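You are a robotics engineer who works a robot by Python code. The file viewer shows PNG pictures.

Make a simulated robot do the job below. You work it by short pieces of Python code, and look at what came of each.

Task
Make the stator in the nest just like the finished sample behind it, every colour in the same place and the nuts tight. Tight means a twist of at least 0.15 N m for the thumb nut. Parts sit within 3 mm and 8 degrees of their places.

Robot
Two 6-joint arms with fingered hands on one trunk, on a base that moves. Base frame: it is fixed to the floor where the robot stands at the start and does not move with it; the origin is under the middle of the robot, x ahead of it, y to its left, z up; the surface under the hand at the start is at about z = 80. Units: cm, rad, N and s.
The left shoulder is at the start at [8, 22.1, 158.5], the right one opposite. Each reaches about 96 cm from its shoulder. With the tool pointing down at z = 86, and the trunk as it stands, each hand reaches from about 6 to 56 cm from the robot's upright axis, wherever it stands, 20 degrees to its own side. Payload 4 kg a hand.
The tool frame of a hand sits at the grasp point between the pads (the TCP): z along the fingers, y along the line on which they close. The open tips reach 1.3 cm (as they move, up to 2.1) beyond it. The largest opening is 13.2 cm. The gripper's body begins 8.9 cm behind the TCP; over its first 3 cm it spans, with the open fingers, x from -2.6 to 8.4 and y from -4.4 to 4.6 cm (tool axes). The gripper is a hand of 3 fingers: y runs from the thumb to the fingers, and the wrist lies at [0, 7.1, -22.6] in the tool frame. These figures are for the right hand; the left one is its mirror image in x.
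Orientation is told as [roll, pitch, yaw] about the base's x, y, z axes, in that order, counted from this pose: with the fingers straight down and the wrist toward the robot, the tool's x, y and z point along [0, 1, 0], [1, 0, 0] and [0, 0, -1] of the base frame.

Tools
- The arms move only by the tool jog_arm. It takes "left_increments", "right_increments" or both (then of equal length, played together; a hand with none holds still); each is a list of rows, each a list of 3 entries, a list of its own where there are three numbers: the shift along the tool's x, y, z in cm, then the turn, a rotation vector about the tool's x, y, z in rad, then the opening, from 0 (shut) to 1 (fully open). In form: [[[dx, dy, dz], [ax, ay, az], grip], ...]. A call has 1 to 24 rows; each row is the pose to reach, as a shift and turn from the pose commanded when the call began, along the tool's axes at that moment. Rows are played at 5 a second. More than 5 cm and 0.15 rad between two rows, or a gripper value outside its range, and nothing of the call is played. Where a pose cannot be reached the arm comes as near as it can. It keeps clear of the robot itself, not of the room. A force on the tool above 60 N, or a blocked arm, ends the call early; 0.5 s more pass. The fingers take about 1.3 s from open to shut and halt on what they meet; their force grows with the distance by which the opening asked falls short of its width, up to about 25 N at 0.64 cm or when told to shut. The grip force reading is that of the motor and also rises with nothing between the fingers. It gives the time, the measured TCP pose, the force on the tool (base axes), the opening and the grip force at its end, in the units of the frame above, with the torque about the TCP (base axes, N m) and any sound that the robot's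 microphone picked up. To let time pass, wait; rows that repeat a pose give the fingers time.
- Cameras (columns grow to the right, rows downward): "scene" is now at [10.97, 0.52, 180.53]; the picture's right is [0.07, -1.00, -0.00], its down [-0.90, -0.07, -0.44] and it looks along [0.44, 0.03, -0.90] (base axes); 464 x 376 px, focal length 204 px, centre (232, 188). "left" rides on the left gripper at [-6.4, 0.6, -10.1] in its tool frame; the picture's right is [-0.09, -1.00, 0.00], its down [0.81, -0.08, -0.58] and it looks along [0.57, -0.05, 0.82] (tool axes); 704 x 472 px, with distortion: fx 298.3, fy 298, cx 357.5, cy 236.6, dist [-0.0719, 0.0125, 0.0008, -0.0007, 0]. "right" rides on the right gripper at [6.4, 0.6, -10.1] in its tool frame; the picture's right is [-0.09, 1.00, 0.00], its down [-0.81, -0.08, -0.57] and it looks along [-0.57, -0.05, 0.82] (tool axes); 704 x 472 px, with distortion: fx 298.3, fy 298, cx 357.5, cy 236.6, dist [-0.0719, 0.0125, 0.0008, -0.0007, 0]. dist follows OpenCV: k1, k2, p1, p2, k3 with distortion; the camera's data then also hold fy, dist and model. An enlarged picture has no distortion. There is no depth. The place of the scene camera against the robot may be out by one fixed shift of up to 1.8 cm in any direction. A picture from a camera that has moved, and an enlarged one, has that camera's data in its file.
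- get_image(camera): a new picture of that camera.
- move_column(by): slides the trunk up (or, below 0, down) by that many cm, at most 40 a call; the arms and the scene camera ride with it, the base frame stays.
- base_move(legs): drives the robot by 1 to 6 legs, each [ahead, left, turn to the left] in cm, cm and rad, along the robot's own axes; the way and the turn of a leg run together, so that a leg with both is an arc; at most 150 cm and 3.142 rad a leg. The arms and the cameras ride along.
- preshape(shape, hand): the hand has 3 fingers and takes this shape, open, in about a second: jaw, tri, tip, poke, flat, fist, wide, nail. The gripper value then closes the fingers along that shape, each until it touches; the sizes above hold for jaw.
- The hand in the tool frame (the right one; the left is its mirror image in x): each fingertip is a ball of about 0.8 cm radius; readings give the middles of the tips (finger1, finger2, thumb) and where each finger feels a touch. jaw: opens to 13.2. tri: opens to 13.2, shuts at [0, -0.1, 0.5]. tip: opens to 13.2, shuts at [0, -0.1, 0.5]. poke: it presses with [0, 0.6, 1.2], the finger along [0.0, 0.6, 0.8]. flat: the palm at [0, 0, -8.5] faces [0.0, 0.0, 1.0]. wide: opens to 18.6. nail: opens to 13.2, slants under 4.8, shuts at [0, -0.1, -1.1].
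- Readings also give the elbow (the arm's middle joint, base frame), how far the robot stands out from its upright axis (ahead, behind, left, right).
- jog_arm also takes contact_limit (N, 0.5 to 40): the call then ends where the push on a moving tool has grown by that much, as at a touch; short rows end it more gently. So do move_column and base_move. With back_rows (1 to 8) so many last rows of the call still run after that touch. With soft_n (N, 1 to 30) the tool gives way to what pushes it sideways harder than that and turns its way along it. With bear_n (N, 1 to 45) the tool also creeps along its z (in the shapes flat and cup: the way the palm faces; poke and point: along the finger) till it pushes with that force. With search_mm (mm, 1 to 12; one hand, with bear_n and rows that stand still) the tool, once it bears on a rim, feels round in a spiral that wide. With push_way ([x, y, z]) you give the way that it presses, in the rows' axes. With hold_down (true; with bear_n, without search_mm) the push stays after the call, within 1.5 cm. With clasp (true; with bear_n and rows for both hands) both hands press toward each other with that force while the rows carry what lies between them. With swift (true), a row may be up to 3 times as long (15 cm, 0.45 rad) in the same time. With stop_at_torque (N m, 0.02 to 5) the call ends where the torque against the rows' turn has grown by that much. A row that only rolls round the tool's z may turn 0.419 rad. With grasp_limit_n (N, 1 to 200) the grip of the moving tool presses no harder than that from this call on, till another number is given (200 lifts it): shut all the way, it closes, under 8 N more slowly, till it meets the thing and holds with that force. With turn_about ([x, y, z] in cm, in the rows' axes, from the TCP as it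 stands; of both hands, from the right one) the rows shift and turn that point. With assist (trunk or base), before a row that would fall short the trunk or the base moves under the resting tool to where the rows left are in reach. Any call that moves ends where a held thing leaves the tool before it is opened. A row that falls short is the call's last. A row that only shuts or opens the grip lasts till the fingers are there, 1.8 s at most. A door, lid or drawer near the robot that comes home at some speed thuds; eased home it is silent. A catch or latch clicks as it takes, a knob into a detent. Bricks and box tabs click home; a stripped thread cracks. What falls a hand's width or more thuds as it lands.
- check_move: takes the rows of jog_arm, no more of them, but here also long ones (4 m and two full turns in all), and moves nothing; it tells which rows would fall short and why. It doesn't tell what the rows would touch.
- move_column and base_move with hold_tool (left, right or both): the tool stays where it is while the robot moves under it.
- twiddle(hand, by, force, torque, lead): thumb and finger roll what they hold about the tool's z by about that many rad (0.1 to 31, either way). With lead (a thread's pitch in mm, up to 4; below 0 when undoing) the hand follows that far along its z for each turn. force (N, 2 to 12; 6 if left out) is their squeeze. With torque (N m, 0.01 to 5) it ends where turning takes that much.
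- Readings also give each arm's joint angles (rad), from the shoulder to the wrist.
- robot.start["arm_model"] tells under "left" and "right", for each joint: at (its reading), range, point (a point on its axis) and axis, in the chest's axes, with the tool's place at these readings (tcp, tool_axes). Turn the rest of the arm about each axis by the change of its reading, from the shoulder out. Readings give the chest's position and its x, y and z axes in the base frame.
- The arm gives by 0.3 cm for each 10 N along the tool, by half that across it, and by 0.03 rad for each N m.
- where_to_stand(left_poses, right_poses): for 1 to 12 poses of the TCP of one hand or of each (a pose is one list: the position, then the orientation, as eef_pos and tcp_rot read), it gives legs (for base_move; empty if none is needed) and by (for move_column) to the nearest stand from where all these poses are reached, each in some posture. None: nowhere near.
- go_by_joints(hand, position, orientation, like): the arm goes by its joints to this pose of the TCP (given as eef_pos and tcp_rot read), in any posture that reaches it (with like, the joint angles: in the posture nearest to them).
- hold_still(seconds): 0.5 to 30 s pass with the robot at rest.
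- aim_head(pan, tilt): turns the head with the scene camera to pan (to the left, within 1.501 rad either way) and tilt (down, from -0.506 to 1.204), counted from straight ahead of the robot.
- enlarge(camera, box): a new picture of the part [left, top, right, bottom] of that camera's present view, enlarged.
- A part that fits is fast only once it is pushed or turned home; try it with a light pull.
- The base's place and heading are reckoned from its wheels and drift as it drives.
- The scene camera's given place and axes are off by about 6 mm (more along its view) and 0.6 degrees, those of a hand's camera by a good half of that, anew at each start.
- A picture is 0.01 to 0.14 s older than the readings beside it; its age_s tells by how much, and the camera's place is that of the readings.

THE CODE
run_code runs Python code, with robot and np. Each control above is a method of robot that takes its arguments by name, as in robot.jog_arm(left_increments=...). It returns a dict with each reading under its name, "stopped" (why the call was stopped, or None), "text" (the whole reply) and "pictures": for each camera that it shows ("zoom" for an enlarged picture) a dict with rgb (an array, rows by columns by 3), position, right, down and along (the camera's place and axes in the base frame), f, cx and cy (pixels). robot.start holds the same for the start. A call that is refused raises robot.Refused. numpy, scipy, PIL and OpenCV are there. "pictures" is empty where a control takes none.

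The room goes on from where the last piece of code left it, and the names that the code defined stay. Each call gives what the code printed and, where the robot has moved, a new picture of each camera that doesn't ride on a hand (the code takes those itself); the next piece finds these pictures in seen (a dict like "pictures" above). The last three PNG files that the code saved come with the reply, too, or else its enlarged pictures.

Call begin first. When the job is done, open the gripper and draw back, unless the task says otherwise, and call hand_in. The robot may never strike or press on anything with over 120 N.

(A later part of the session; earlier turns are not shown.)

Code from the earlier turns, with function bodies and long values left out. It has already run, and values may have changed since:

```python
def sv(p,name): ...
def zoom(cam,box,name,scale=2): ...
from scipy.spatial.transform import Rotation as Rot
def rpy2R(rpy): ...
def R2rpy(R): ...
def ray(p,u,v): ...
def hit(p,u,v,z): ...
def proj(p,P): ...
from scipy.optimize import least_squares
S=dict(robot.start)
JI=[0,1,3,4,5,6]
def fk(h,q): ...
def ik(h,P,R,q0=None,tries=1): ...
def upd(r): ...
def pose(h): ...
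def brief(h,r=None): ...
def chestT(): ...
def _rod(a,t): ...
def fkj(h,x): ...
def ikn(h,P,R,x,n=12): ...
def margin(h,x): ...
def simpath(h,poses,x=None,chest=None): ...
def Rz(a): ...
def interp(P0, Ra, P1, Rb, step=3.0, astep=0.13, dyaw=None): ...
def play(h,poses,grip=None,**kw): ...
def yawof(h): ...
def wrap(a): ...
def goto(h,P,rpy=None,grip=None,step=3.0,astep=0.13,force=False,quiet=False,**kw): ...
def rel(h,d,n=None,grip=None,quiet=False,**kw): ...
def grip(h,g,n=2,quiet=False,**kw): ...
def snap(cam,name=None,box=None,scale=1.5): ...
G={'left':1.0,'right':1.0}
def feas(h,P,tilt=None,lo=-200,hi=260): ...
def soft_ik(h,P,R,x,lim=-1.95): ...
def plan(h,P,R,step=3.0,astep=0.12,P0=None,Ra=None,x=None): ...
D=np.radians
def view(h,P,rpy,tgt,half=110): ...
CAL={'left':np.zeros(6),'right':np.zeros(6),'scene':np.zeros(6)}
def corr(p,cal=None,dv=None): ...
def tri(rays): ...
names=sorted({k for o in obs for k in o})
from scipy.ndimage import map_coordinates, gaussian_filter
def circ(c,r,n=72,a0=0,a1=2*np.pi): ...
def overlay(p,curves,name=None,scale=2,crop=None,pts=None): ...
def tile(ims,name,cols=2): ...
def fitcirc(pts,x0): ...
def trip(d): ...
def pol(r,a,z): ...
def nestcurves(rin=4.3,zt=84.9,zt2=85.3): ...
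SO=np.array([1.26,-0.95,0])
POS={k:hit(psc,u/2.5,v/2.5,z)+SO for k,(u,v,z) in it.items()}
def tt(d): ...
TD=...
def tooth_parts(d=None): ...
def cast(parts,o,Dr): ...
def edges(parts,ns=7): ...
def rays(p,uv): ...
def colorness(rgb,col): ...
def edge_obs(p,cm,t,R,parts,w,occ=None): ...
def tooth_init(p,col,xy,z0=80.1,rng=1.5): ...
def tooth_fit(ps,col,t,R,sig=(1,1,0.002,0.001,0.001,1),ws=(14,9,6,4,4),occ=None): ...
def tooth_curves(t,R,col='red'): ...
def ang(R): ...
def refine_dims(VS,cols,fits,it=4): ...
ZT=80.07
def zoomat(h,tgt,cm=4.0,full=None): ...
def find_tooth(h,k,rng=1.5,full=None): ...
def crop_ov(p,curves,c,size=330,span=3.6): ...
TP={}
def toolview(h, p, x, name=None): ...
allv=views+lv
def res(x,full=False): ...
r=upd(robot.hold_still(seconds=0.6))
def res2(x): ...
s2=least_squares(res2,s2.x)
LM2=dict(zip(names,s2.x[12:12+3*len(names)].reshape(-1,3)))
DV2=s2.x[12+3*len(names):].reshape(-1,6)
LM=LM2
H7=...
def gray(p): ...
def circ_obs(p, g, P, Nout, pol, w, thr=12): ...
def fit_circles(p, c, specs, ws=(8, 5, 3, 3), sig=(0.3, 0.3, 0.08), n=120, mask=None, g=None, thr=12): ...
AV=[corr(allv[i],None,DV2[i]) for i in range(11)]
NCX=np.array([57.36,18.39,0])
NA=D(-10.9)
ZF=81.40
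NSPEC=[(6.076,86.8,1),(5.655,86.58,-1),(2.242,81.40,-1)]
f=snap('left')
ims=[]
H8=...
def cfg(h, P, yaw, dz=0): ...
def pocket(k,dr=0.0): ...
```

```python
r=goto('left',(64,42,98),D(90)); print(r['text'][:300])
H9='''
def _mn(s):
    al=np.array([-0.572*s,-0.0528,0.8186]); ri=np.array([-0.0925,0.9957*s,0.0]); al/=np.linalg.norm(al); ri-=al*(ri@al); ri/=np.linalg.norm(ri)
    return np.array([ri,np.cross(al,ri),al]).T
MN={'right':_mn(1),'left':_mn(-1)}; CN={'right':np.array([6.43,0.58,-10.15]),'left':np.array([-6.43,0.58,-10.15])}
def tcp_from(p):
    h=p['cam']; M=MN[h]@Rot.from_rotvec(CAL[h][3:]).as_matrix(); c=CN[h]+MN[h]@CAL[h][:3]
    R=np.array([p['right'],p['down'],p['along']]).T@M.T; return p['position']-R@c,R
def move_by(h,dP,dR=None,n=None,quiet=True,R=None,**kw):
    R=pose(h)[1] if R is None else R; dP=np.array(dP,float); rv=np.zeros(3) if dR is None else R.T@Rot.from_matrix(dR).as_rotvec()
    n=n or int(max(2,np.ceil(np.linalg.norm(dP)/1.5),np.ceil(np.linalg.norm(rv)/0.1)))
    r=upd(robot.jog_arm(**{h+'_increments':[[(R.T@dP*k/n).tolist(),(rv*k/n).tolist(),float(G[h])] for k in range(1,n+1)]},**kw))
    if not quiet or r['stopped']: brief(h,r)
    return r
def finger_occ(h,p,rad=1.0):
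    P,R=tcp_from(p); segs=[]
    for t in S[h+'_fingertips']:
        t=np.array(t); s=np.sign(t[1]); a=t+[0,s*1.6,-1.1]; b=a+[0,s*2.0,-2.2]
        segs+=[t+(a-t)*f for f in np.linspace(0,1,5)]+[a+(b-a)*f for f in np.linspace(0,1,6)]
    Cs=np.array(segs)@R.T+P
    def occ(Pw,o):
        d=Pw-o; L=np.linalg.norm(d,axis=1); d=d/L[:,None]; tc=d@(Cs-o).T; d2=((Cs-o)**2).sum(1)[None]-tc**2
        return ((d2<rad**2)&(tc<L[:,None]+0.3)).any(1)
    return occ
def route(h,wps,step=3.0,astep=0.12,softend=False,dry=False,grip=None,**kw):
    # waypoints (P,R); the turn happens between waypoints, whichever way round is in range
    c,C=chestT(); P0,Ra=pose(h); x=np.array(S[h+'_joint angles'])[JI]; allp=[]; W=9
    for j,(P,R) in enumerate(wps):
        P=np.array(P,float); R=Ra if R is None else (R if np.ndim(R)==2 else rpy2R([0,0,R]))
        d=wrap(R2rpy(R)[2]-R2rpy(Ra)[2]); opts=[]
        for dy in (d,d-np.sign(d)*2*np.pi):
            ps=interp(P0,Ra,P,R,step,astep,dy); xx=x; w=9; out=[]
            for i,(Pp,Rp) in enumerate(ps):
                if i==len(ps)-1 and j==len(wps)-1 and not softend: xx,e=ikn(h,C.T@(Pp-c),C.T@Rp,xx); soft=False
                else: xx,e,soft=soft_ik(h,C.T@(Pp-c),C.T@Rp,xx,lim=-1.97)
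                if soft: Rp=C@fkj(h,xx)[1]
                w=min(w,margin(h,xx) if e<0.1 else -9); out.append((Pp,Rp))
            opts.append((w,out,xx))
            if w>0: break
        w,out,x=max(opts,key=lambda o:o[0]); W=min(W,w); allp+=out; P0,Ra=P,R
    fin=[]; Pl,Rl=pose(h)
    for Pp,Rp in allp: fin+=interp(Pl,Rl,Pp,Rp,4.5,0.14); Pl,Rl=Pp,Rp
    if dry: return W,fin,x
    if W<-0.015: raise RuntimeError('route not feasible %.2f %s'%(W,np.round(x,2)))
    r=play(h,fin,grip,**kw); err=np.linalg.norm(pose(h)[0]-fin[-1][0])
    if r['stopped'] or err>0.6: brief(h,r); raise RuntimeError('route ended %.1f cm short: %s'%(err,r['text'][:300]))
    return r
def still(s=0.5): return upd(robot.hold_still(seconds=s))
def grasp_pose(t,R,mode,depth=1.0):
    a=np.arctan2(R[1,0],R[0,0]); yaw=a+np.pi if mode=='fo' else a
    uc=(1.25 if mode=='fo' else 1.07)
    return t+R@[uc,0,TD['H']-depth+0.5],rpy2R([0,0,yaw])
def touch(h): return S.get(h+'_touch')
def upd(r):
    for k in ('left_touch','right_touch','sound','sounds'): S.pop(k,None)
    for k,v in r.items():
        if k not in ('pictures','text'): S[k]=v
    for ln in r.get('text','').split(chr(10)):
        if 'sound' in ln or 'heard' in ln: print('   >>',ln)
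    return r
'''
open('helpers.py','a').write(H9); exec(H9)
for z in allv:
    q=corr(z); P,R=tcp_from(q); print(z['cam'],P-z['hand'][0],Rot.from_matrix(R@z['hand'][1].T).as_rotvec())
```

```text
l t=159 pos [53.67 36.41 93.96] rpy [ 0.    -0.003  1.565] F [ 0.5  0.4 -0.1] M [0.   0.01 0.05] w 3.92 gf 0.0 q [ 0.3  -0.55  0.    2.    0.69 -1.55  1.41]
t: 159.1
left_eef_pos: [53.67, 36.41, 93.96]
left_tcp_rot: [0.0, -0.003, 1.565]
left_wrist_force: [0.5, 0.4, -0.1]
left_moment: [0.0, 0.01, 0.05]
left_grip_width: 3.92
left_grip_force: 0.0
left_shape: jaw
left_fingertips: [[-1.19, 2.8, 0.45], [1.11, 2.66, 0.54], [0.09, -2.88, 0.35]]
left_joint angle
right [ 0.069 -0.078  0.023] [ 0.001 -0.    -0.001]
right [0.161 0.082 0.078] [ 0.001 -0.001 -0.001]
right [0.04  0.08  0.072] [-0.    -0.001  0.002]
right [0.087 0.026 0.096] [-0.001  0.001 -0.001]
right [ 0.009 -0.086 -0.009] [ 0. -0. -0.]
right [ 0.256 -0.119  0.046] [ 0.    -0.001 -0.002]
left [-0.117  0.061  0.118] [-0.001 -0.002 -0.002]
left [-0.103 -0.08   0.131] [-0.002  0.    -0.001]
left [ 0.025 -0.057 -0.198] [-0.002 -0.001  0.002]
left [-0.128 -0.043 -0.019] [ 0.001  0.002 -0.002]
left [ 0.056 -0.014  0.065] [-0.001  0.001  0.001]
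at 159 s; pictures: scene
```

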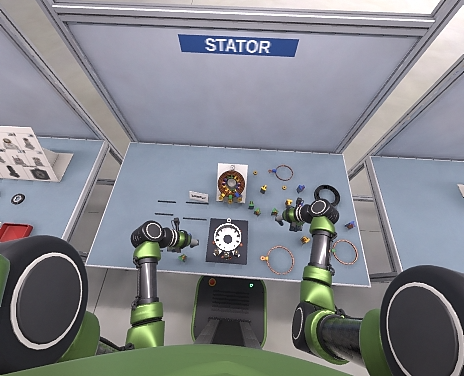

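```python
print(r['text'][-900:]); print([k for k in r.keys()])
P,R=pose('left')
for d in [(2,0,0),(2,-1,-1),(0,-2,0),(0,2,0),(0,0,2),(0,0,-2),(10,5,4)]:
    print(d,robot.check_move(left_increments=[[(R.T@np.array(d,float)).tolist(),[0,0,0],0.3]])['text'][:400])
```

```text
elbow: [20.39, 39.76, 124.12]
left hand out of reach, approached as far as the arm can: row 1 (row 1: the arm would meet the robot's body; short by 2.2 cm and 0.0 rad)
right_eef_pos: [57.94, -8.01, 92.01]
right_tcp_rot: [-0.002, 0.002, -2.005]
right_wrist_force: [0.6, -0.5, 0.2]
right_moment: [0.01, 0.0, -0.01]
right_grip_width: 2.76
right_grip_force: 0.0
right_shape: jaw
right_fingertips: [[1.23, 2.17, 0.51], [-1.22, 2.19, 0.52], [0.0, -2.37, 0.37]]
right_joint angles: [0.25, -0.206, 0.0, 1.7, 0.702, -1.522, 1.515]
right_elbow: [24.51, -0.03, 121.13]
left joints allow a turn about the tool's z of: [0.873, 0.0]
trunk travel left (down, up): [-83.7, 0.3]
robot x, y, heading: [24.55, 21.7, -0.19]
stands out: [47.4, 29.0, 33.5, 35.8]
chest position: [24.42, 21.48, 158.47]
chest axes: [[0.9816, -0.1909, -0.0007], [0.1909, 0.9816, 0.0001], [0.0007, -0.0003, 1.0]]
head pan, tilt: [0.073, 1.11]
['stopped', 'text', 't', 'left_eef_pos', 'left_tcp_rot', 'left_wrist_force', 'left_moment', 'left_grip_width', 'left_grip_force', 'left_shape', 'left_fingertips', 'left_joint angles', 'left_elbow', 'left hand out of reach, approached as far as the arm can', 'right_eef_pos', 'right_tcp_rot', 'right_wrist_force', 'right_moment', 'right_grip_width', 'right_grip_force', 'right_shape', 'right_fingertips', 'right_joint angles', 'right_elbow', "left joints allow a turn about the tool's z of", 'trunk travel left (down, up)', 'robot x, y, heading', 'stands out', 'chest position', 'chest axes', 'head pan, tilt', 'pictures']
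(2, 0, 0) every row is in reach
left fingertips at the last pose, as now bent (base frame): [[56.9, 39.1, 93.5], [54.5, 39.2, 93.5], [55.7, 33.7, 93.6]]
(2, -1, -1) every row is in reach
left fingertips at the last pose, as now bent (base frame): [[56.9, 38.1, 92.5], [54.5, 38.2, 92.5], [55.7, 32.7, 92.6]]
(0, -2, 0) every row is in reach
left fingertips at the last pose, as now bent (base frame): [[54.9, 37.1, 93.5], [52.5, 37.1, 93.5], [53.7, 31.6, 93.6]]
(0, 2, 0) left hand would fall short: row 1 (row 1: the arm would meet the robot's body; short by 2.0 cm and 0.0 rad; no clear posture reaches the last pose from here; it does with the base 7.1 cm ahead and 7.1 to the left; it does with the tool turned by [-0.192, 0.192, 0.0] rad about the base axes; with assist the robot looks for a place from which the rows are in reach)
left fingertips at the last pose, 
(0, 0, 2) left hand would fall short: row 1 (row 1: the arm would meet the robot's body; short by 2.0 cm and 0.0 rad; no clear posture reaches the last pose from here; it does with the base 7.1 cm ahead and 7.1 to the left; it does with the tool turned by [-0.192, 0.192, 0.0] rad about the base axes; with assist the robot looks for a place from which the rows are in reach)
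left fingertips at the last pose, 
(0, 0, -2) every row is in reach
left fingertips at the last pose, as now bent (base frame): [[54.9, 39.1, 91.5], [52.5, 39.1, 91.5], [53.7, 33.6, 91.6]]
(10, 5, 4) left hand would fall short: row 1 (row 1: the arm would meet the robot's body; short by 11.9 cm and 0.0 rad; another posture of the arm reaches the last pose; with assist the robot looks for a place from which the rows are in reach)
left fingertips at the last pose, as now bent (base frame): [[64.9, 44.2, 97.5], [62.5, 44.2, 97.5], [63.7, 38.7, 97.6]]
at 159 s; pictures: scene
```

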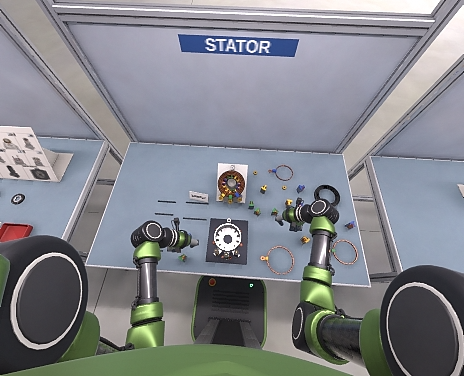

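```python
H10='''
def short(r): return [k+': '+str(r[k]) for k in r if 'out of reach' in k]
def checkpath(h,poses):
    Pc,Rc=pose(h); idx=np.unique(np.round(np.linspace(0,len(poses)-1,min(24,len(poses)))).astype(int))
    rows=[[(Rc.T@(poses[i][0]-Pc)).tolist(),Rot.from_matrix(Rc.T@poses[i][1]).as_rotvec().tolist(),float(G[h])] for i in idx]
    t=robot.check_move(**{h+'_increments':rows})['text']; return 'every row is in reach' in t,t[:420]
def play(h,poses,grip=None,check=True,**kw):
    if check and len(poses)>3:
        ok,t=checkpath(h,poses)
        if not ok: raise RuntimeError('check_move: '+t)
    if grip is not None: G[h]=grip
    Pc,Rc=pose(h); r=None
    for i in range(0,len(poses),24):
        ch=poses[i:i+24]
        rows=[[(Rc.T@(P-Pc)).tolist(),Rot.from_matrix(Rc.T@R).as_rotvec().tolist(),float(G[h])] for P,R in ch]
        r=upd(robot.jog_arm(**{h+'_increments':rows},**kw))
        if short(r): print('SHORT',short(r)); r['stopped']=r['stopped'] or 'short'
        if r['stopped']: break
        Pc,Rc=ch[-1]
    return r
def hover_tooth(h,k,mode,op=4.1,zt=93.0,zh=88.0):
    t,R=TP[k]; P,Rg=grasp_pose(t,R,mode); P0=pose(h)[0]
    up=np.r_[P0[:2],max(P0[2],zt)]
    route(h,[(up,None),(np.r_[P[:2],zt],Rg),(np.r_[P[:2],zh],Rg)],grip=op/13.2); still()
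    c=t+R@[1.1,0,2.8]; p=zoomat(h,c,3.6); occ=finger_occ(h,p)
    t1,R1,sc=tooth_init(p,k[0],c,ZT,0.8)
    cands=[tooth_fit([p],k[0],a,b,occ=occ) for a,b in ((t,R),(t1,R1))]
    t2,R2,inf=max(cands,key=lambda c:c[2]['inl']); print(k,'moved',t2-t,round(np.degrees(wrap(D(ang(R2)-ang(R)))),1),inf); TP[k]=(t2,R2)
    return p,inf
def descend_grasp(h,k,mode,p,depth=1.0):
    P,Rg=grasp_pose(*TP[k],mode,depth); Pm,Rm=tcp_from(p); d=P-Pm
    move_by(h,[d[0],d[1],-1.0],Rg@Rm.T)
    r=move_by(h,[0,0,d[2]+1.0],n=5,contact_limit=3.0)
    if r['stopped'] or short(r): raise RuntimeError('descent stopped '+str(short(r)))
    still()
def inhand(h,k,guess,free=True,cm=3.6):
    # guess: tooth pose in the tool frame
    f=corr(snap(h)); Pm,Rm=tcp_from(f); t,R=Pm+Rm@guess[0],Rm@guess[1]
    p=zoomat(h,t+R@[1.1,0,2.8],cm); Pm,Rm=tcp_from(p); t,R=Pm+Rm@guess[0],Rm@guess[1]
    t,R,inf=tooth_fit([p],k[0],t,R,sig=(.2,.2,.1,.05,.05,.1) if free else (1,1,.01,.03,.03,1),occ=finger_occ(h,p))
    return p,(t,R),(Rm.T@(t-Pm),Rm.T@R),inf
def show_rel(g):
    c=g[0]+g[1]@[1.2,0,TD['H']]; b=g[0]+g[1]@[1.2,0,0]
    return 'top(tool) %s bottom %s u-axis %s'%(np.round(c,2),np.round(b,2),np.round(g[1][:,0],3))
'''
open('helpers.py','a').write(H10); exec(H10)
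goto('left',(59,35,93),D(90)); goto('left',(66,42,97),D(90))
p,inf=hover_tooth('right','y4','fo')
overlay(p,tooth_curves(*TP['y4']),'z1.png',1.3); brief('right')
```

```text
l t=160 pos [59.11 35.06 92.99] rpy [0.002 0.004 1.575] F [ 0.4 -0.9  0. ] M [0.02 0.04 0.  ] w 3.92 gf 0.1 q [ 0.22 -0.4   0.    1.88  0.7  -1.52  1.49]
l t=162 pos [65.97 41.99 97.1 ] rpy [0.001 0.    1.574] F [ 0.2 -0.9  0.2] M [ 0.    0.01 -0.02] w 3.92 gf 0.0 q [ 0.44 -0.21  0.    1.85  0.69 -1.78  1.43]
y4 moved [ 0.034  0.062 -0.   ] 0.2 {'n': 151, 'of': 154, 'med': 0.67, 'inl': 149}
r t=164 pos [ 52.57 -17.53  87.97] rpy [ 0.004  0.003 -2.605] F [-0.9  0.1 -0.4] M [-0.01  0.02  0.02] w 4.12 gf 0.0 q [ 0.62 -0.26  0.    1.63  0.72 -1.27  1.6 ]
at 164 s; pictures: scene, z1.png
```

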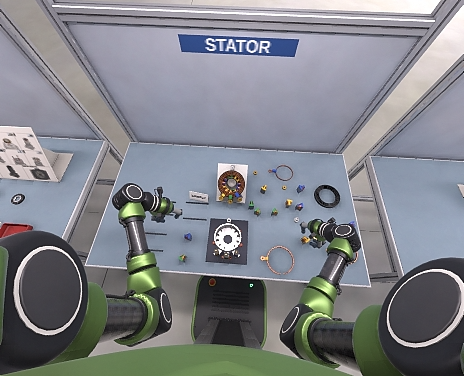

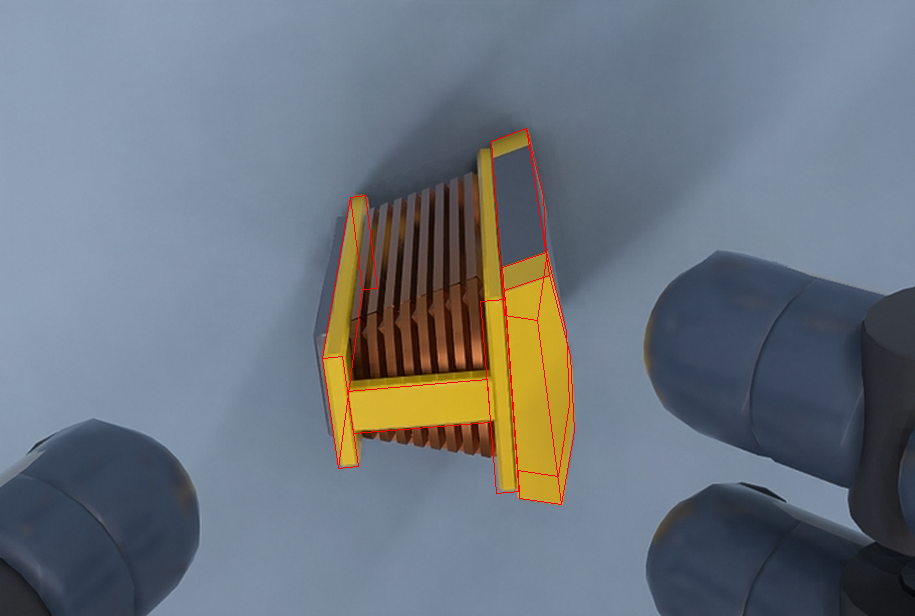

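```python
h='right'; k='y4'
descend_grasp(h,k,'fo',p); brief(h)
Pm,Rm=tcp_from(corr(snap(h))); g0=(Rm.T@(TP[k][0]-Pm),Rm.T@TP[k][1])
p1,w1,g1,inf=inhand(h,k,g0,False); print(show_rel(g1),inf)
grip(h,0.0,n=2,grasp_limit_n=7); still(); print(touch(h),S[h+'_fingertips'])
p2,w2,g2,inf=inhand(h,k,g1); print(show_rel(g2),inf)
tile([overlay(p1,tooth_curves(*w1),None,1),overlay(p2,tooth_curves(*w2),None,1)],'z1.png')
```

```text
r t=167 pos [ 52.21 -17.47  84.65] rpy [-0.001 -0.004 -2.61 ] F [-0.8 -0.5  0.6] M [-0.01  0.   -0.01] w 4.12 gf 0.0 q [ 0.62 -0.23  0.    1.5   0.74 -1.2   1.54]
top(tool) [ 0.02 -0.05 -0.53] bottom [ 0.01 -0.05  4.61] u-axis [-0.01  -1.     0.002] {'n': 141, 'of': 161, 'med': 0.83, 'inl': 134}
r t=169 pos [ 52.21 -17.46  84.62] rpy [-0.001 -0.004 -2.61 ] F [ 0.3  0.7 -0.3] M [ 0.    0.   -0.01] w 2.34 gf 7.3 q [ 0.62 -0.23  0.    1.5   0.74 -1.2   1.54]
   tips [[1.18, 1.9, 0.55], [-1.24, 1.9, 0.49], [0.04, -2.03, 0.45]] {'right_touch': [[1.02, 1.26, 0.57], [-1.05, 1.35, 0.53], [-0.01, -1.28, 0.39]]}
[[1.05, 1.28, 0.49], [-1.09, 1.31, 0.48], [0.03, -1.35, 0.4]] [[1.18, 1.9, 0.55], [-1.24, 1.9, 0.49], [0.04, -2.03, 0.45]]
top(tool) [ 0.03  0.09 -0.59] bottom [ 0.02 -0.05  4.55] u-axis [-0.003 -1.    -0.027] {'n': 145, 'of': 151, 'med': 0.91, 'inl': 124}
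at 169 s; pictures: scene, z1.png
```

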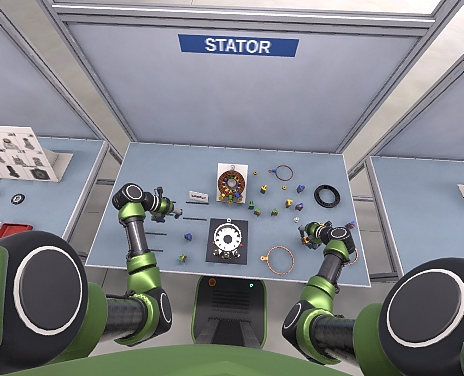

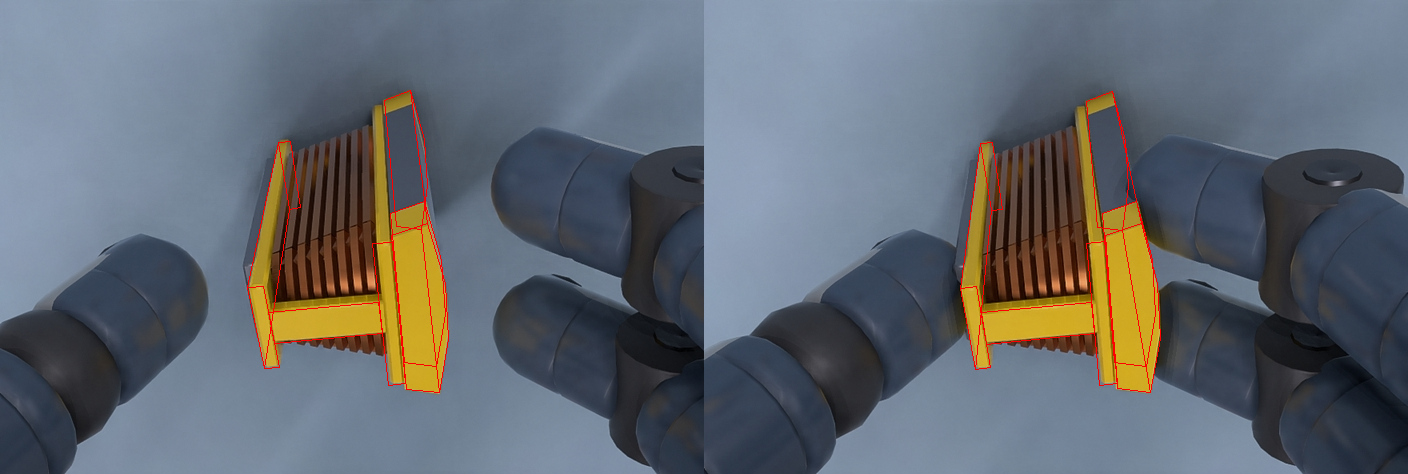

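```python
H11='''
def tool_for(t,R,g): Rt=R@g[1].T; return t-Rt@g[0],Rt
def nest_shift(h,specs=None,occ_extra=None):
    p=zoomat(h,NCX+[0,0,85.5],7.5); occ=finger_occ(h,p,1.15)
    def mask(P):
        m=~occ(P,p['position'])
        if occ_extra is not None: m&=~occ_extra(P,p['position'])
        return m
    x,inf=fit_circles(p,NCX,specs or NSPEC,mask=mask,ws=(5,4,3,3)); return p,x,inf
def tooth_occ(ws):
    parts=tooth_parts()
    def occ(P,o):
        m=np.zeros(len(P),bool); L=np.linalg.norm(P-o,axis=1); d=(P-o)/L[:,None]
        for t,R in ws: m|=cast(parts,R.T@(o-t),d@R)[0]<L
        return m
    return occ
PLACED={}
def carry(h,k,pk,g,zb=87.3):
    t,R=pocket(pk); t[2]=zb; P,Rt=tool_for(t,R,g); P0=pose(h)[0]
    route(h,[(np.r_[P0[:2],96.5],None),(np.r_[P[:2],96.5],Rt),(P+[0,0,0.6],Rt)]); still()
def align(h,k,pk,g,zb=87.3,dr=0.0,move=True):
    p,w,g,inf=inhand(h,k,g)
    pn,x,ninf=nest_shift(h,None,tooth_occ([w]+[pocket(j) for j in PLACED]))
    td,Rd=pocket(pk,dr); td=td+x; td[2]=zb+x[2]
    e=Rd.T@(w[0]+w[1]@[1.0,0,0]-td-Rd@[1.0,0,0]); er=Rot.from_matrix(Rd.T@w[1]).as_rotvec()
    print(' err(u,v,z)',np.round(e,2),'rot',np.round(er,3),'nest',np.round(x,2),ninf,inf)
    if move:
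        Pm,Rm=tcp_from(p); P,Rt=tool_for(td,Rd,g); r=move_by(h,P-Pm,Rt@Rm.T,contact_limit=3.0); still()
    return p,pn,w,g,x,e,er
'''
open('helpers.py','a').write(H11); exec(H11)
move_by(h,[0,0,2.5]); still(1.0); print('weight',S[h+'_mean force'])
p3,w3,g,inf=inhand(h,k,g2); print(show_rel(g),inf)
carry(h,k,2,g); brief(h)
p,pn,w,g,x,e,er=align(h,k,2,g); print(show_rel(g))
p,pn,w,g,x,e,er=align(h,k,2,g,move=False)
cs=[(circ(NCX+x+[0,0,z],r),'cyan') for r,z,_ in NSPEC]+[(np.array([pol(4.2,D(15+30*j),86),pol(5.6,D(15+30*j),86)])+x,'lime') for j in range(12)]
tile([overlay(p,tooth_curves(*w)+cs,None,1),overlay(pn,cs,None,1)],'z1.png')
```

```text
weight [0.03, 0.06, -1.53]
top(tool) [ 0.04  0.09 -0.59] bottom [ 0.03 -0.06  4.55] u-axis [-0.002 -1.    -0.029] {'n': 142, 'of': 144, 'med': 0.86, 'inl': 125}
r t=176 pos [58.67 14.57 92.5 ] rpy [ 0.002 -0.025 -1.239] F [-0.3 -1.  -1.6] M [ 0.   -0.02  0.01] w 2.34 gf 6.8 q [-0.49 -0.1   0.    1.62  0.67 -1.55  1.51]
 err(u,v,z) [-0.03 -0.1   0.84] rot [-0.    -0.004 -0.006] nest [ 0.27  0.01 -0.11] {'n': 283, 'med': 0.47, 'inl': 187} {'n': 141, 'of': 142, 'med': 0.78, 'inl': 127}
top(tool) [ 0.09  0.1  -0.61] bottom [ 0.07 -0.07  4.52] u-axis [ 0.004 -0.999 -0.032]
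 err(u,v,z) [-0.01  0.08  0.06] rot [ 0.02   0.01  -0.012] nest [ 0.01 -0.   -0.08] {'n': 287, 'med': 0.4, 'inl': 204} {'n': 159, 'of': 161, 'med': 0.71, 'inl': 136}
at 178 s; pictures: scene, z1.png
```

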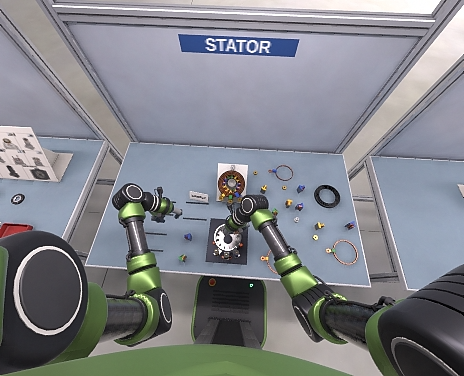

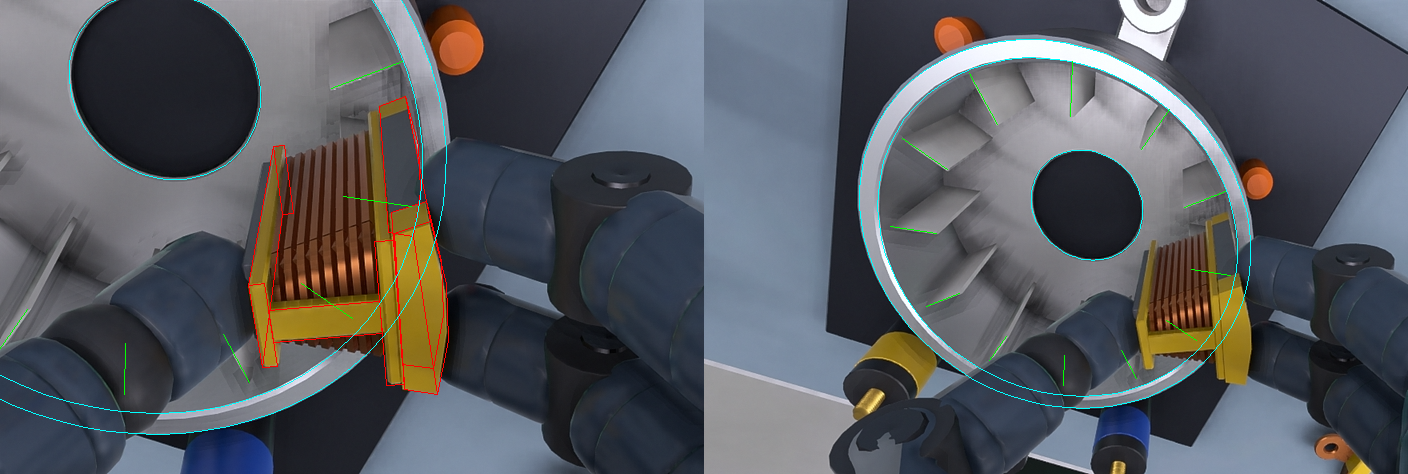

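```python
H12='''
def inhand(h,k,guess,free=True,cm=3.6):
    f=corr(snap(h)); Pm,Rm=tcp_from(f); t,R=Pm+Rm@guess[0],Rm@guess[1]
    p=zoomat(h,t+R@[1.1,0,2.8],cm); Pm,Rm=tcp_from(p); t,R=Pm+Rm@guess[0],Rm@guess[1]
    sig={True:(.2,.2,.1,.05,.05,.1),False:(1,1,.01,.01,.01,1),'tight':(.004,.004,.004,.001,.001,.002)}[free]
    t,R,inf=tooth_fit([p],k[0],t,R,sig=sig,occ=finger_occ(h,p))
    return p,(t,R),(Rm.T@(t-Pm),Rm.T@R),inf
def align(h,k,pk,g,zb=87.3,dr=0.0,move=True):
    p,w,g2,inf=inhand(h,k,g,'tight')
    if inf['med']>1.6: print(' tooth has shifted in the hand',inf); p,w,g,inf=inhand(h,k,g,True); print(show_rel(g))
    Pm,Rm=tcp_from(p); w=(Pm+Rm@g[0],Rm@g[1])
    pn,x,ninf=nest_shift(h,None,tooth_occ([w]+[pocket(j) for j in PLACED]))
    td,Rd=pocket(pk,dr); td=td+x; td[2]=zb+x[2]
    e=Rd.T@(w[0]+w[1]@[1.0,0,0]-td-Rd@[1.0,0,0]); er=Rot.from_matrix(Rd.T@w[1]).as_rotvec()
    print(' err(u,v,z)',np.round(e,2),'rot',np.round(er,3),'nest',np.round(x,2),ninf,inf)
    if move and (np.abs(e[:2]).max()>0.03 or abs(e[2])>0.15 or np.abs(er).max()>0.008):
        P,Rt=tool_for(td,Rd,g); r=move_by(h,P-Pm,Rt@Rm.T,contact_limit=3.0); still(); moved=True
    else: moved=False
    return p,pn,w,g,x,e,moved
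def show_al(p,pn,w,x,name='z1.png'):
    cs=[(circ(NCX+x+[0,0,z],r),'cyan') for r,z,_ in NSPEC]+[(np.array([pol(4.2,D(15+30*j),86),pol(5.6,D(15+30*j),86)])+x,'lime') for j in range(12)]
    tile([overlay(p,tooth_curves(*w)+cs,None,1),overlay(pn,cs,None,1)],name)
'''
open('helpers.py','a').write(H12); exec(H12)
Pm,Rm=tcp_from(p3); g=(Rm.T@(w3[0]-Pm),Rm.T@w3[1])
for i in range(3):
    p,pn,w,g,x,e,mv=align(h,k,2,g)
    if not mv: break
r=move_by(h,[0,0,-3.2],n=16,contact_limit=2.5,quiet=False); still(); print(S[h+'_mean force'],touch(h))
p,w,g4,inf=inhand(h,k,g); print(show_rel(g4),inf,w[0]-pocket(2)[0])
snap(h,'z1.png',[200,20,620,340],1.3);
```

```text
tooth has shifted in the hand {'n': 147, 'of': 155, 'med': 2.39, 'inl': 52}
top(tool) [ 0.11  0.04 -0.64] bottom [-0.   -0.04  4.49] u-axis [ 0.009 -1.    -0.015]
 err(u,v,z) [-0.01  0.08  0.05] rot [ 0.019  0.011 -0.011] nest [ 0.01 -0.   -0.08] {'n': 287, 'med': 0.4, 'inl': 202} {'n': 159, 'of': 161, 'med': 0.75, 'inl': 144}
 err(u,v,z) [-0.09  0.13 -0.03] rot [0.004 0.01  0.005] nest [ 0.13 -0.02 -0.13] {'n': 287, 'med': 0.47, 'inl': 197} {'n': 159, 'of': 161, 'med': 0.71, 'inl': 142}
 err(u,v,z) [ 0.09 -0.06 -0.  ] rot [-0.001 -0.004 -0.006] nest [ 0.21  0.01 -0.09] {'n': 286, 'med': 0.38, 'inl': 197} {'n': 158, 'of': 161, 'med': 0.78, 'inl': 145}
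r t=185 pos [58.56 14.39 88.46] rpy [ 0.03  -0.017 -1.223] F [ 0.6  0.5 -2.2] M [-0.03  0.    0.02] w 2.39 gf 7.4 q [-0.48 -0.09  0.    1.49  0.69 -1.45  1.4 ]
[0.27, 0.09, -1.89] [[1.12, 1.3, 0.49], [-1.0, 1.35, 0.51], [-0.04, -1.27, 0.44]]
top(tool) [ 0.1   0.06 -0.65] bottom [ 0.07 -0.02  4.49] u-axis [-0.007 -1.    -0.016] {'n': 106, 'of': 152, 'med': 0.54, 'inl': 96} [ 0.278 -0.119  2.696]
at 186 s; pictures: scene, z1.png
```

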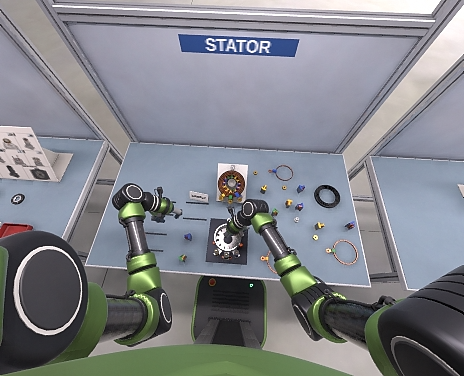

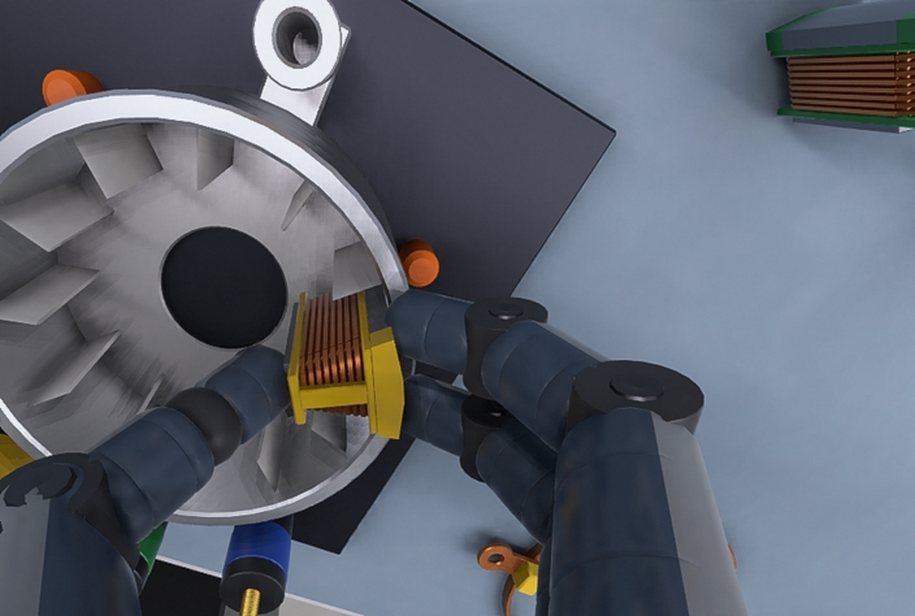

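```python
H13='''
def release(h,k,pk,op=3.4):
    grip(h,op/13.2,n=3,quiet=True); still(); move_by(h,[0,0,3.0]); still()
    PLACED[pk]=k
    t,R=pocket(pk); p=zoomat(h,t+R@[1.1,0,4.0],4.0)
    pn,x,ninf=nest_shift(h,None,tooth_occ([pocket(j) for j in PLACED]))
    others=tooth_occ([(pocket(j)[0]+x,pocket(j)[1]) for j in PLACED if j!=pk]); fo=finger_occ(h,p)
    t2,R2,inf=tooth_fit([p],k[0],t+x,R,sig=(.2,.2,.3,.01,.01,.05),ws=(9,6,4),occ=lambda P,o:fo(P,o)|others(P,o)|(P[:,2]<84.5))
    print(' seat err(u,v,z)',np.round(R.T@(t2-t-x),2),round(np.degrees(wrap(D(ang(R2)-ang(R)))),1),inf)
    return p,pn,(t+x,R),x
'''
open('helpers.py','a').write(H13); exec(H13)
p,pn,w,x=release(h,k,2); show_al(p,pn,w,x)
```

```text
seat err(u,v,z) [ 0.02 -0.02  0.27] 0.4 {'n': 99, 'of': 104, 'med': 0.3, 'inl': 95}
at 189 s; pictures: scene, z1.png
```

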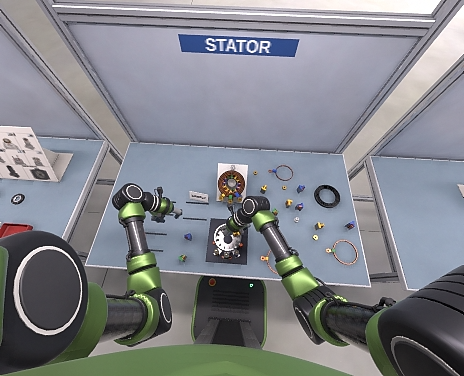

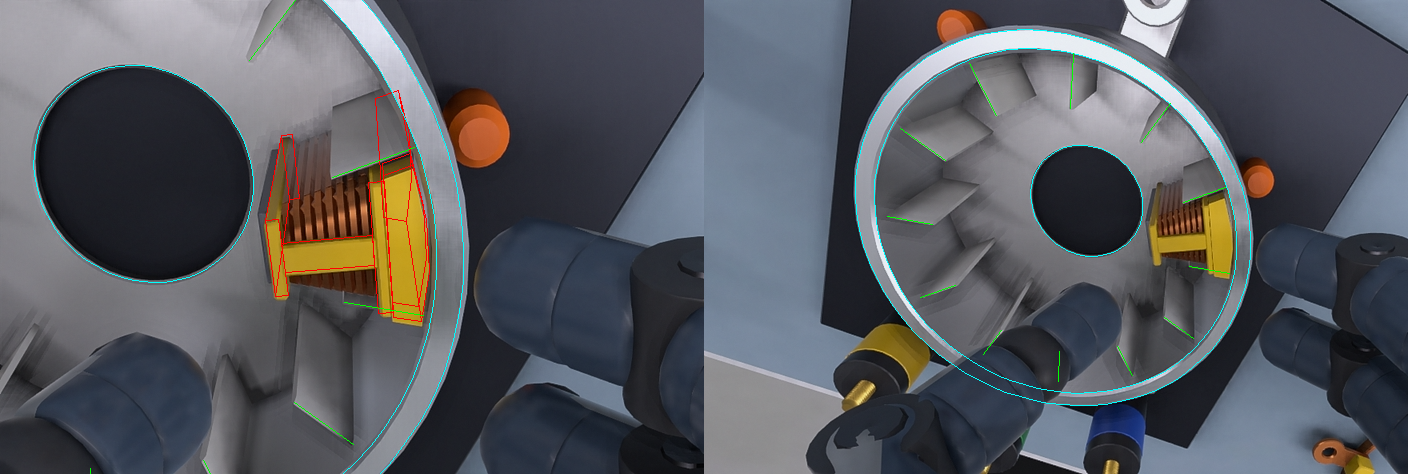

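```python
H14='''
def grasp_pose(t,R,mode,depth=1.0):
    a=np.arctan2(R[1,0],R[0,0]); yaw=a+np.pi if mode=='fo' else a
    uc=(1.28 if mode=='fo' else 1.07)
    return t+R@[uc,0,TD['H']-depth+0.5],rpy2R([0,0,yaw])
CUR={}
def pick(h,k,mode,op=4.1,depth=1.0):
    p,inf=hover_tooth(h,k,mode,op)
    if inf['inl']<70 or inf['med']>1.3: overlay(p,tooth_curves(*TP[k]),'z1.png',1.3); raise RuntimeError('poor fit')
    descend_grasp(h,k,mode,p,depth)
    Pm,Rm=tcp_from(corr(snap(h))); g0=(Rm.T@(TP[k][0]-Pm),Rm.T@TP[k][1])
    p1,w1,g1,inf=inhand(h,k,g0,False); print(' open ',show_rel(g1),inf)
    Pm,Rm=tcp_from(p1); P,Rg=grasp_pose(*w1,mode,depth); d=P-Pm; d[2]=0
    if np.linalg.norm(d)>0.1:
        move_by(h,d*0.8); still(); g1=(g1[0]-Rm.T@d*0.8,g1[1]); print(' trimmed',d)
    grip(h,0.0,n=2,quiet=True,grasp_limit_n=7); still(); print(' touch',touch(h),'w',S[h+'_grip_width'])
    p2,w2,g2,inf=inhand(h,k,g1)
    move_by(h,[0,0,2.0]); still(1.0)
    p3,w3,g,inf=inhand(h,k,g2); print(' held ',show_rel(g),inf,'F',S[h+'_mean force'])
    CUR.update(h=h,k=k,g=g,p=p3,w=w3)
    if S[h+'_mean force'][2]>-0.7 or inf['med']>1.5 or abs(g[1][2,2])<0.995:
        overlay(p3,tooth_curves(*w3),'z1.png',1.3); raise RuntimeError('check the hold')
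def put(pk,down=3.2,go=True):
    h,k,g=CUR['h'],CUR['k'],CUR['g']
    assert k[0]=='gyybbggyybbg'[pk]
    if go: carry(h,k,pk,g)
    for i in range(4):
        p,pn,w,g,x,e,mv=align(h,k,pk,g); CUR['g']=g
        if not mv or (i>0 and np.abs(e[:2]).max()<0.09): break
    z0=pose(h)[0][2]
    r=move_by(h,[0,0,-down],n=16,contact_limit=2.5); still(); dz=z0-pose(h)[0][2]; print(' went down',round(dz,2),S[h+'_mean force'],touch(h))
    if dz<2.2:
        p,w,g4,inf=inhand(h,k,g); print(show_rel(g4),inf); show_al(p,pn,w,x); raise RuntimeError('stopped early')
    p,pn,w,x=release(h,k,pk); show_al(p,pn,w,x,'s%d.png'%pk)
'''
open('helpers.py','a').write(H14); exec(H14)
pick('right','y3','fo'); put(8)
```

```text
y3 moved [0.034 0.027 0.   ] -0.7 {'n': 155, 'of': 158, 'med': 0.49, 'inl': 147}
 open  top(tool) [ 0.07  0.07 -0.45] bottom [0.09 0.12 4.68] u-axis [-0.009 -1.     0.009] {'n': 141, 'of': 158, 'med': 0.57, 'inl': 134}
 touch [[1.13, 1.26, 0.43], [-0.98, 1.34, 0.55], [0.0, -1.28, 0.39]] w 2.29
 held  top(tool) [ 0.06  0.02 -0.47] bottom [0.07 0.05 4.67] u-axis [ 0.007 -1.     0.006] {'n': 121, 'of': 131, 'med': 0.54, 'inl': 107} F [0.04, 0.07, -1.49]
 err(u,v,z) [0.24 0.13 0.68] rot [-0.001 -0.001 -0.001] nest [-0.06  0.05 -0.04] {'n': 272, 'med': 0.47, 'inl': 227} {'n': 128, 'of': 131, 'med': 0.85, 'inl': 103}
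 tooth has shifted in the hand {'n': 115, 'of': 131, 'med': 2.37, 'inl': 54}
top(tool) [ 0.09  0.06 -0.52] bottom [ 0.18 -0.04  4.62] u-axis [ 0.015 -1.    -0.02 ]
 err(u,v,z) [ 0.14 -0.14  0.07] rot [-0.018 -0.027 -0.009] nest [ 0.06 -0.16 -0.07] {'n': 278, 'med': 0.47, 'inl': 235} {'n': 146, 'of': 149, 'med': 0.67, 'inl': 119}
 err(u,v,z) [-0.04  0.1  -0.01] rot [0.003 0.001 0.003] nest [ 0.13  0.02 -0.05] {'n': 273, 'med': 0.47, 'inl': 228} {'n': 145, 'of': 149, 'med': 0.66, 'inl': 120}
 err(u,v,z) [-0.04 -0.1  -0.01] rot [-0.004  0.005  0.001] nest [-0.   -0.04 -0.08] {'n': 278, 'med': 0.52, 'inl': 232} {'n': 145, 'of': 149, 'med': 0.71, 'inl': 118}
 went down 2.97 [-0.87, 0.3, -1.49] [[1.06, 1.23, 0.43], [-1.0, 1.14, 0.57], [-0.03, -1.42, 0.34]]
 seat err(u,v,z) [ 0.09 -0.03  0.2 ] -0.1 {'n': 99, 'of': 104, 'med': 0.39, 'inl': 98}
at 223 s; pictures: scene, s8.png
```

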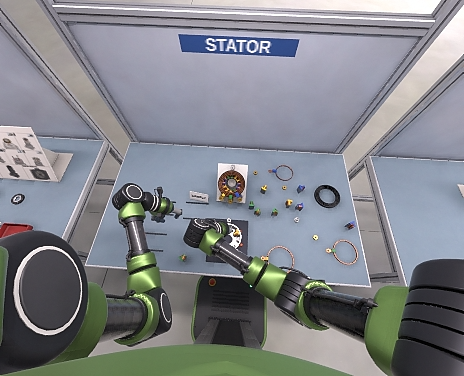

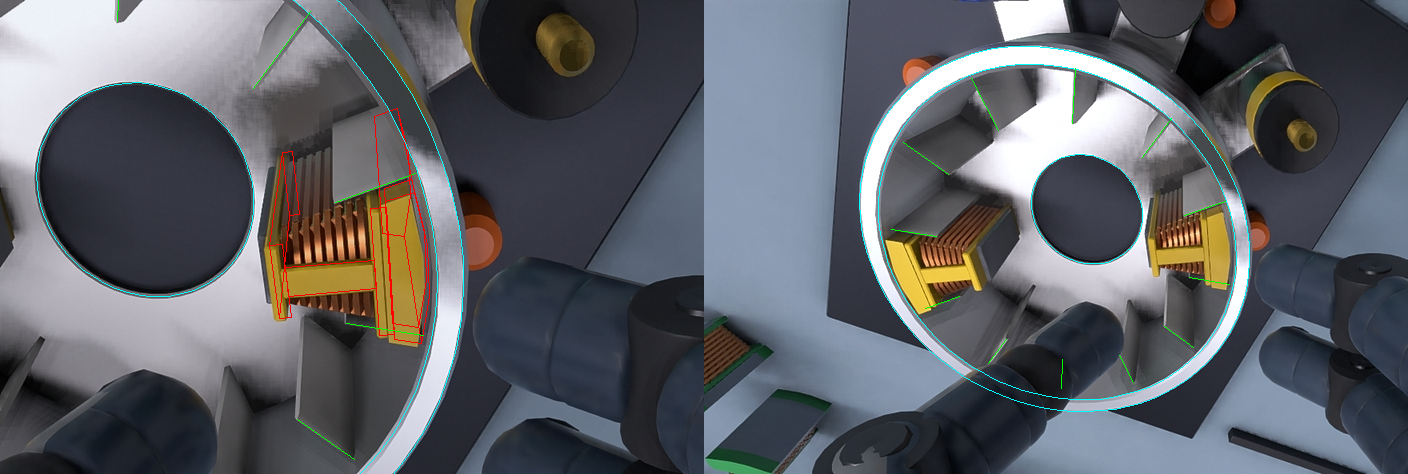

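```python
route('right',[(pose('right')[0]*[1,1,0]+[0,0,97],None),((62,0,98),D(125))]); still()
pr=corr(snap('right','r.png')); psc=snap('scene','z1.png',[205,155,265,210],1.5)
```

```text
at 227 s; pictures: scene, r.png, z1.png
```

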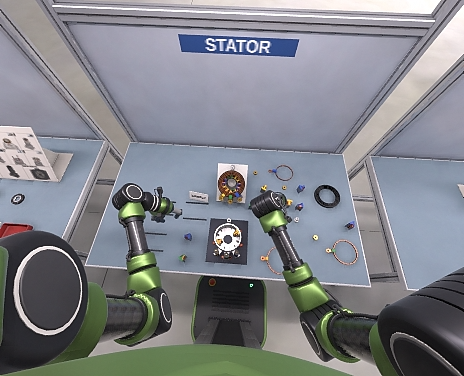

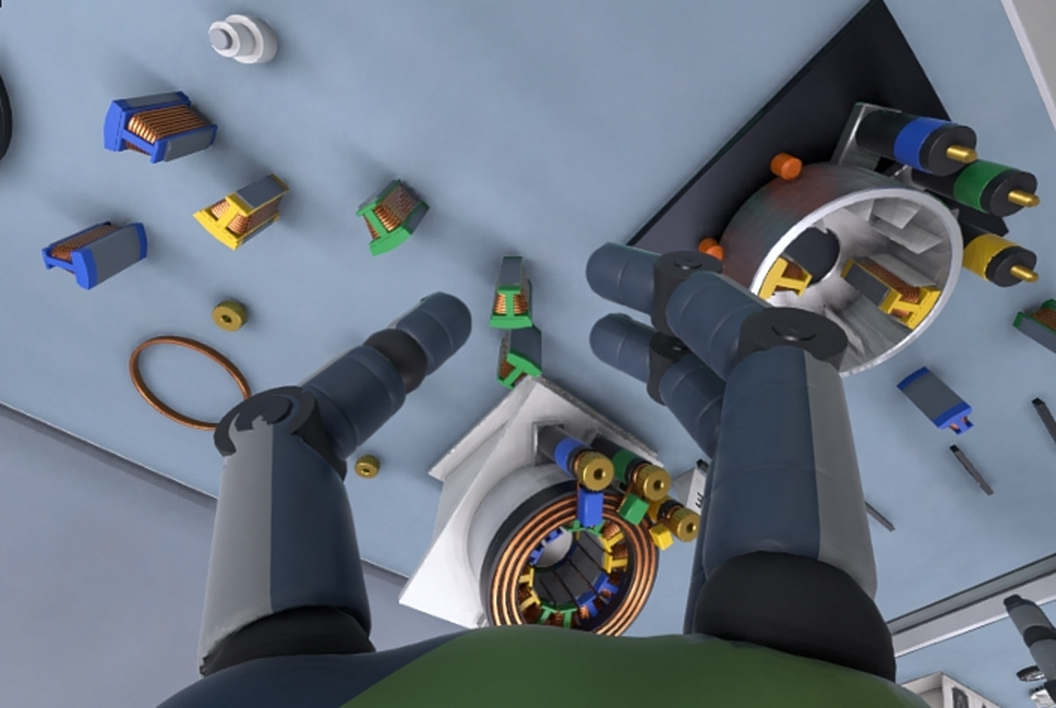

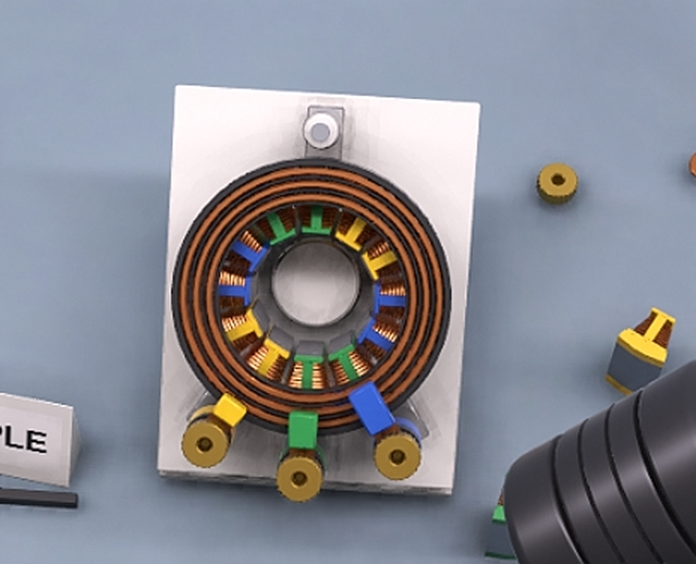

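```python
def sray(p,u,v): o,d=ray(p,u,v); return o+SO,d
for n,a,b in [('blue nut',(595,470),(398,457)),('green nut',(654,484),(298,479)),('yellow nut',(686,527),(204,444)),('far right top',(400,601),(480,102)),('near right',(535,378),(453,488))]:
    print(n,tri([ray(pr,a[0]/1.5,a[1]/1.5),sray(psc,b[0]/1.5,b[1]/1.5)]))
for z in (94,97,100): print(hit(psc,321/1.5,131/1.5,z)+SO,hit(psc,450/1.5,295/1.5,z-3)+SO)
```

```text
blue nut [73.755 10.806 90.041]
green nut [73.51  15.527 89.449]
yellow nut [75.462 19.729 90.264]
far right top [91.232  4.44  92.465]
near right [75.556  7.402 80.736]
[89.592 12.513 94.   ] [81.519  7.221 91.   ]
[87.735 12.742 97.   ] [79.994  7.62  94.   ]
[ 85.877  12.971 100.   ] [78.469  8.018 97.   ]
at 227 s; pictures: none, as the robot has not moved
```

```python
H15='''
def hover_tooth(h,k,mode,op=4.1,zt=94.0,zh=88.0):
    t,R=TP[k]; P,Rg=grasp_pose(t,R,mode); P0=pose(h)[0]
    wp=[(np.r_[P0[:2],max(P0[2],zt+1)],None)]
    if h=='right' and P0[1]>5: wp.append(((58,0,zt+1),None))
    if h=='left' and P0[1]<30: wp.append(((58,30,zt+1),None))
    if h=='right' and P[0]>66: wp.append(((64,min(P[1],-6),zt+1),Rg))
    route(h,wp+[(np.r_[P[:2],zt],Rg),(np.r_[P[:2],zh],Rg)],grip=op/13.2); still()
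    c=t+R@[1.1,0,2.8]; p=zoomat(h,c,3.6); occ=finger_occ(h,p)
    t1,R1,sc=tooth_init(p,k[0],c,ZT,0.8)
    cands=[tooth_fit([p],k[0],a,b,occ=occ) for a,b in ((t,R),(t1,R1))]
    t2,R2,inf=max(cands,key=lambda c:c[2]['inl']); print(k,'moved',t2-t,round(np.degrees(wrap(D(ang(R2)-ang(R)))),1),inf); TP[k]=(t2,R2)
    return p,inf
def carry(h,k,pk,g,zb=87.3):
    t,R=pocket(pk); t[2]=zb; P,Rt=tool_for(t,R,g); P0=pose(h)[0]
    wp=[(np.r_[P0[:2],93.5],None)]
    if h=='right' and P0[0]>64: wp.append(((62,min(P0[1],-3),95),None))
    wp.append(((58,2 if h=='right' else 32,96.5),Rt))
    route(h,wp+[(np.r_[P[:2],96.5],Rt),(P+[0,0,0.5],Rt)]); still()
'''
open('helpers.py','a').write(H15); exec(H15)
pick('right','y1','fo'); put(7,down=2.9)
```

```text
y1 moved [-0.049 -0.091 -0.   ] -0.1 {'n': 160, 'of': 162, 'med': 0.67, 'inl': 152}
 open  top(tool) [ 0.02  0.11 -0.49] bottom [0.01 0.13 4.64] u-axis [-0.003 -1.     0.004] {'n': 147, 'of': 149, 'med': 0.81, 'inl': 141}
 touch [[1.09, 1.3, 0.52], [-1.02, 1.27, 0.5], [-0.01, -1.23, 0.36]] w 2.29
 held  top(tool) [ 0.07  0.09 -0.6 ] bottom [0.07 0.03 4.54] u-axis [ 0.018 -1.    -0.013] {'n': 155, 'of': 159, 'med': 0.68, 'inl': 128} F [0.01, -0.14, -1.64]
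 err(u,v,z) [-0.14  0.15  0.82] rot [-0.001  0.    -0.007] nest [-0.05 -0.05 -0.07] {'n': 271, 'med': 0.44, 'inl': 223} {'n': 151, 'of': 158, 'med': 0.83, 'inl': 124}
 err(u,v,z) [-0.03 -0.02  0.05] rot [-0.001  0.001  0.002] nest [ 0.06 -0.   -0.  ] {'n': 282, 'med': 0.48, 'inl': 236} {'n': 154, 'of': 158, 'med': 0.78, 'inl': 129}
 went down 2.83 [-0.19, 0.45, -1.1] [[1.1, 1.33, 0.46], [-1.03, 1.3, 0.52], [-0.03, -1.33, 0.45]]
 seat err(u,v,z) [0.01 0.01 0.16] 0.3 {'n': 78, 'of': 105, 'med': 0.29, 'inl': 77}
at 253 s; pictures: scene, s7.png
```

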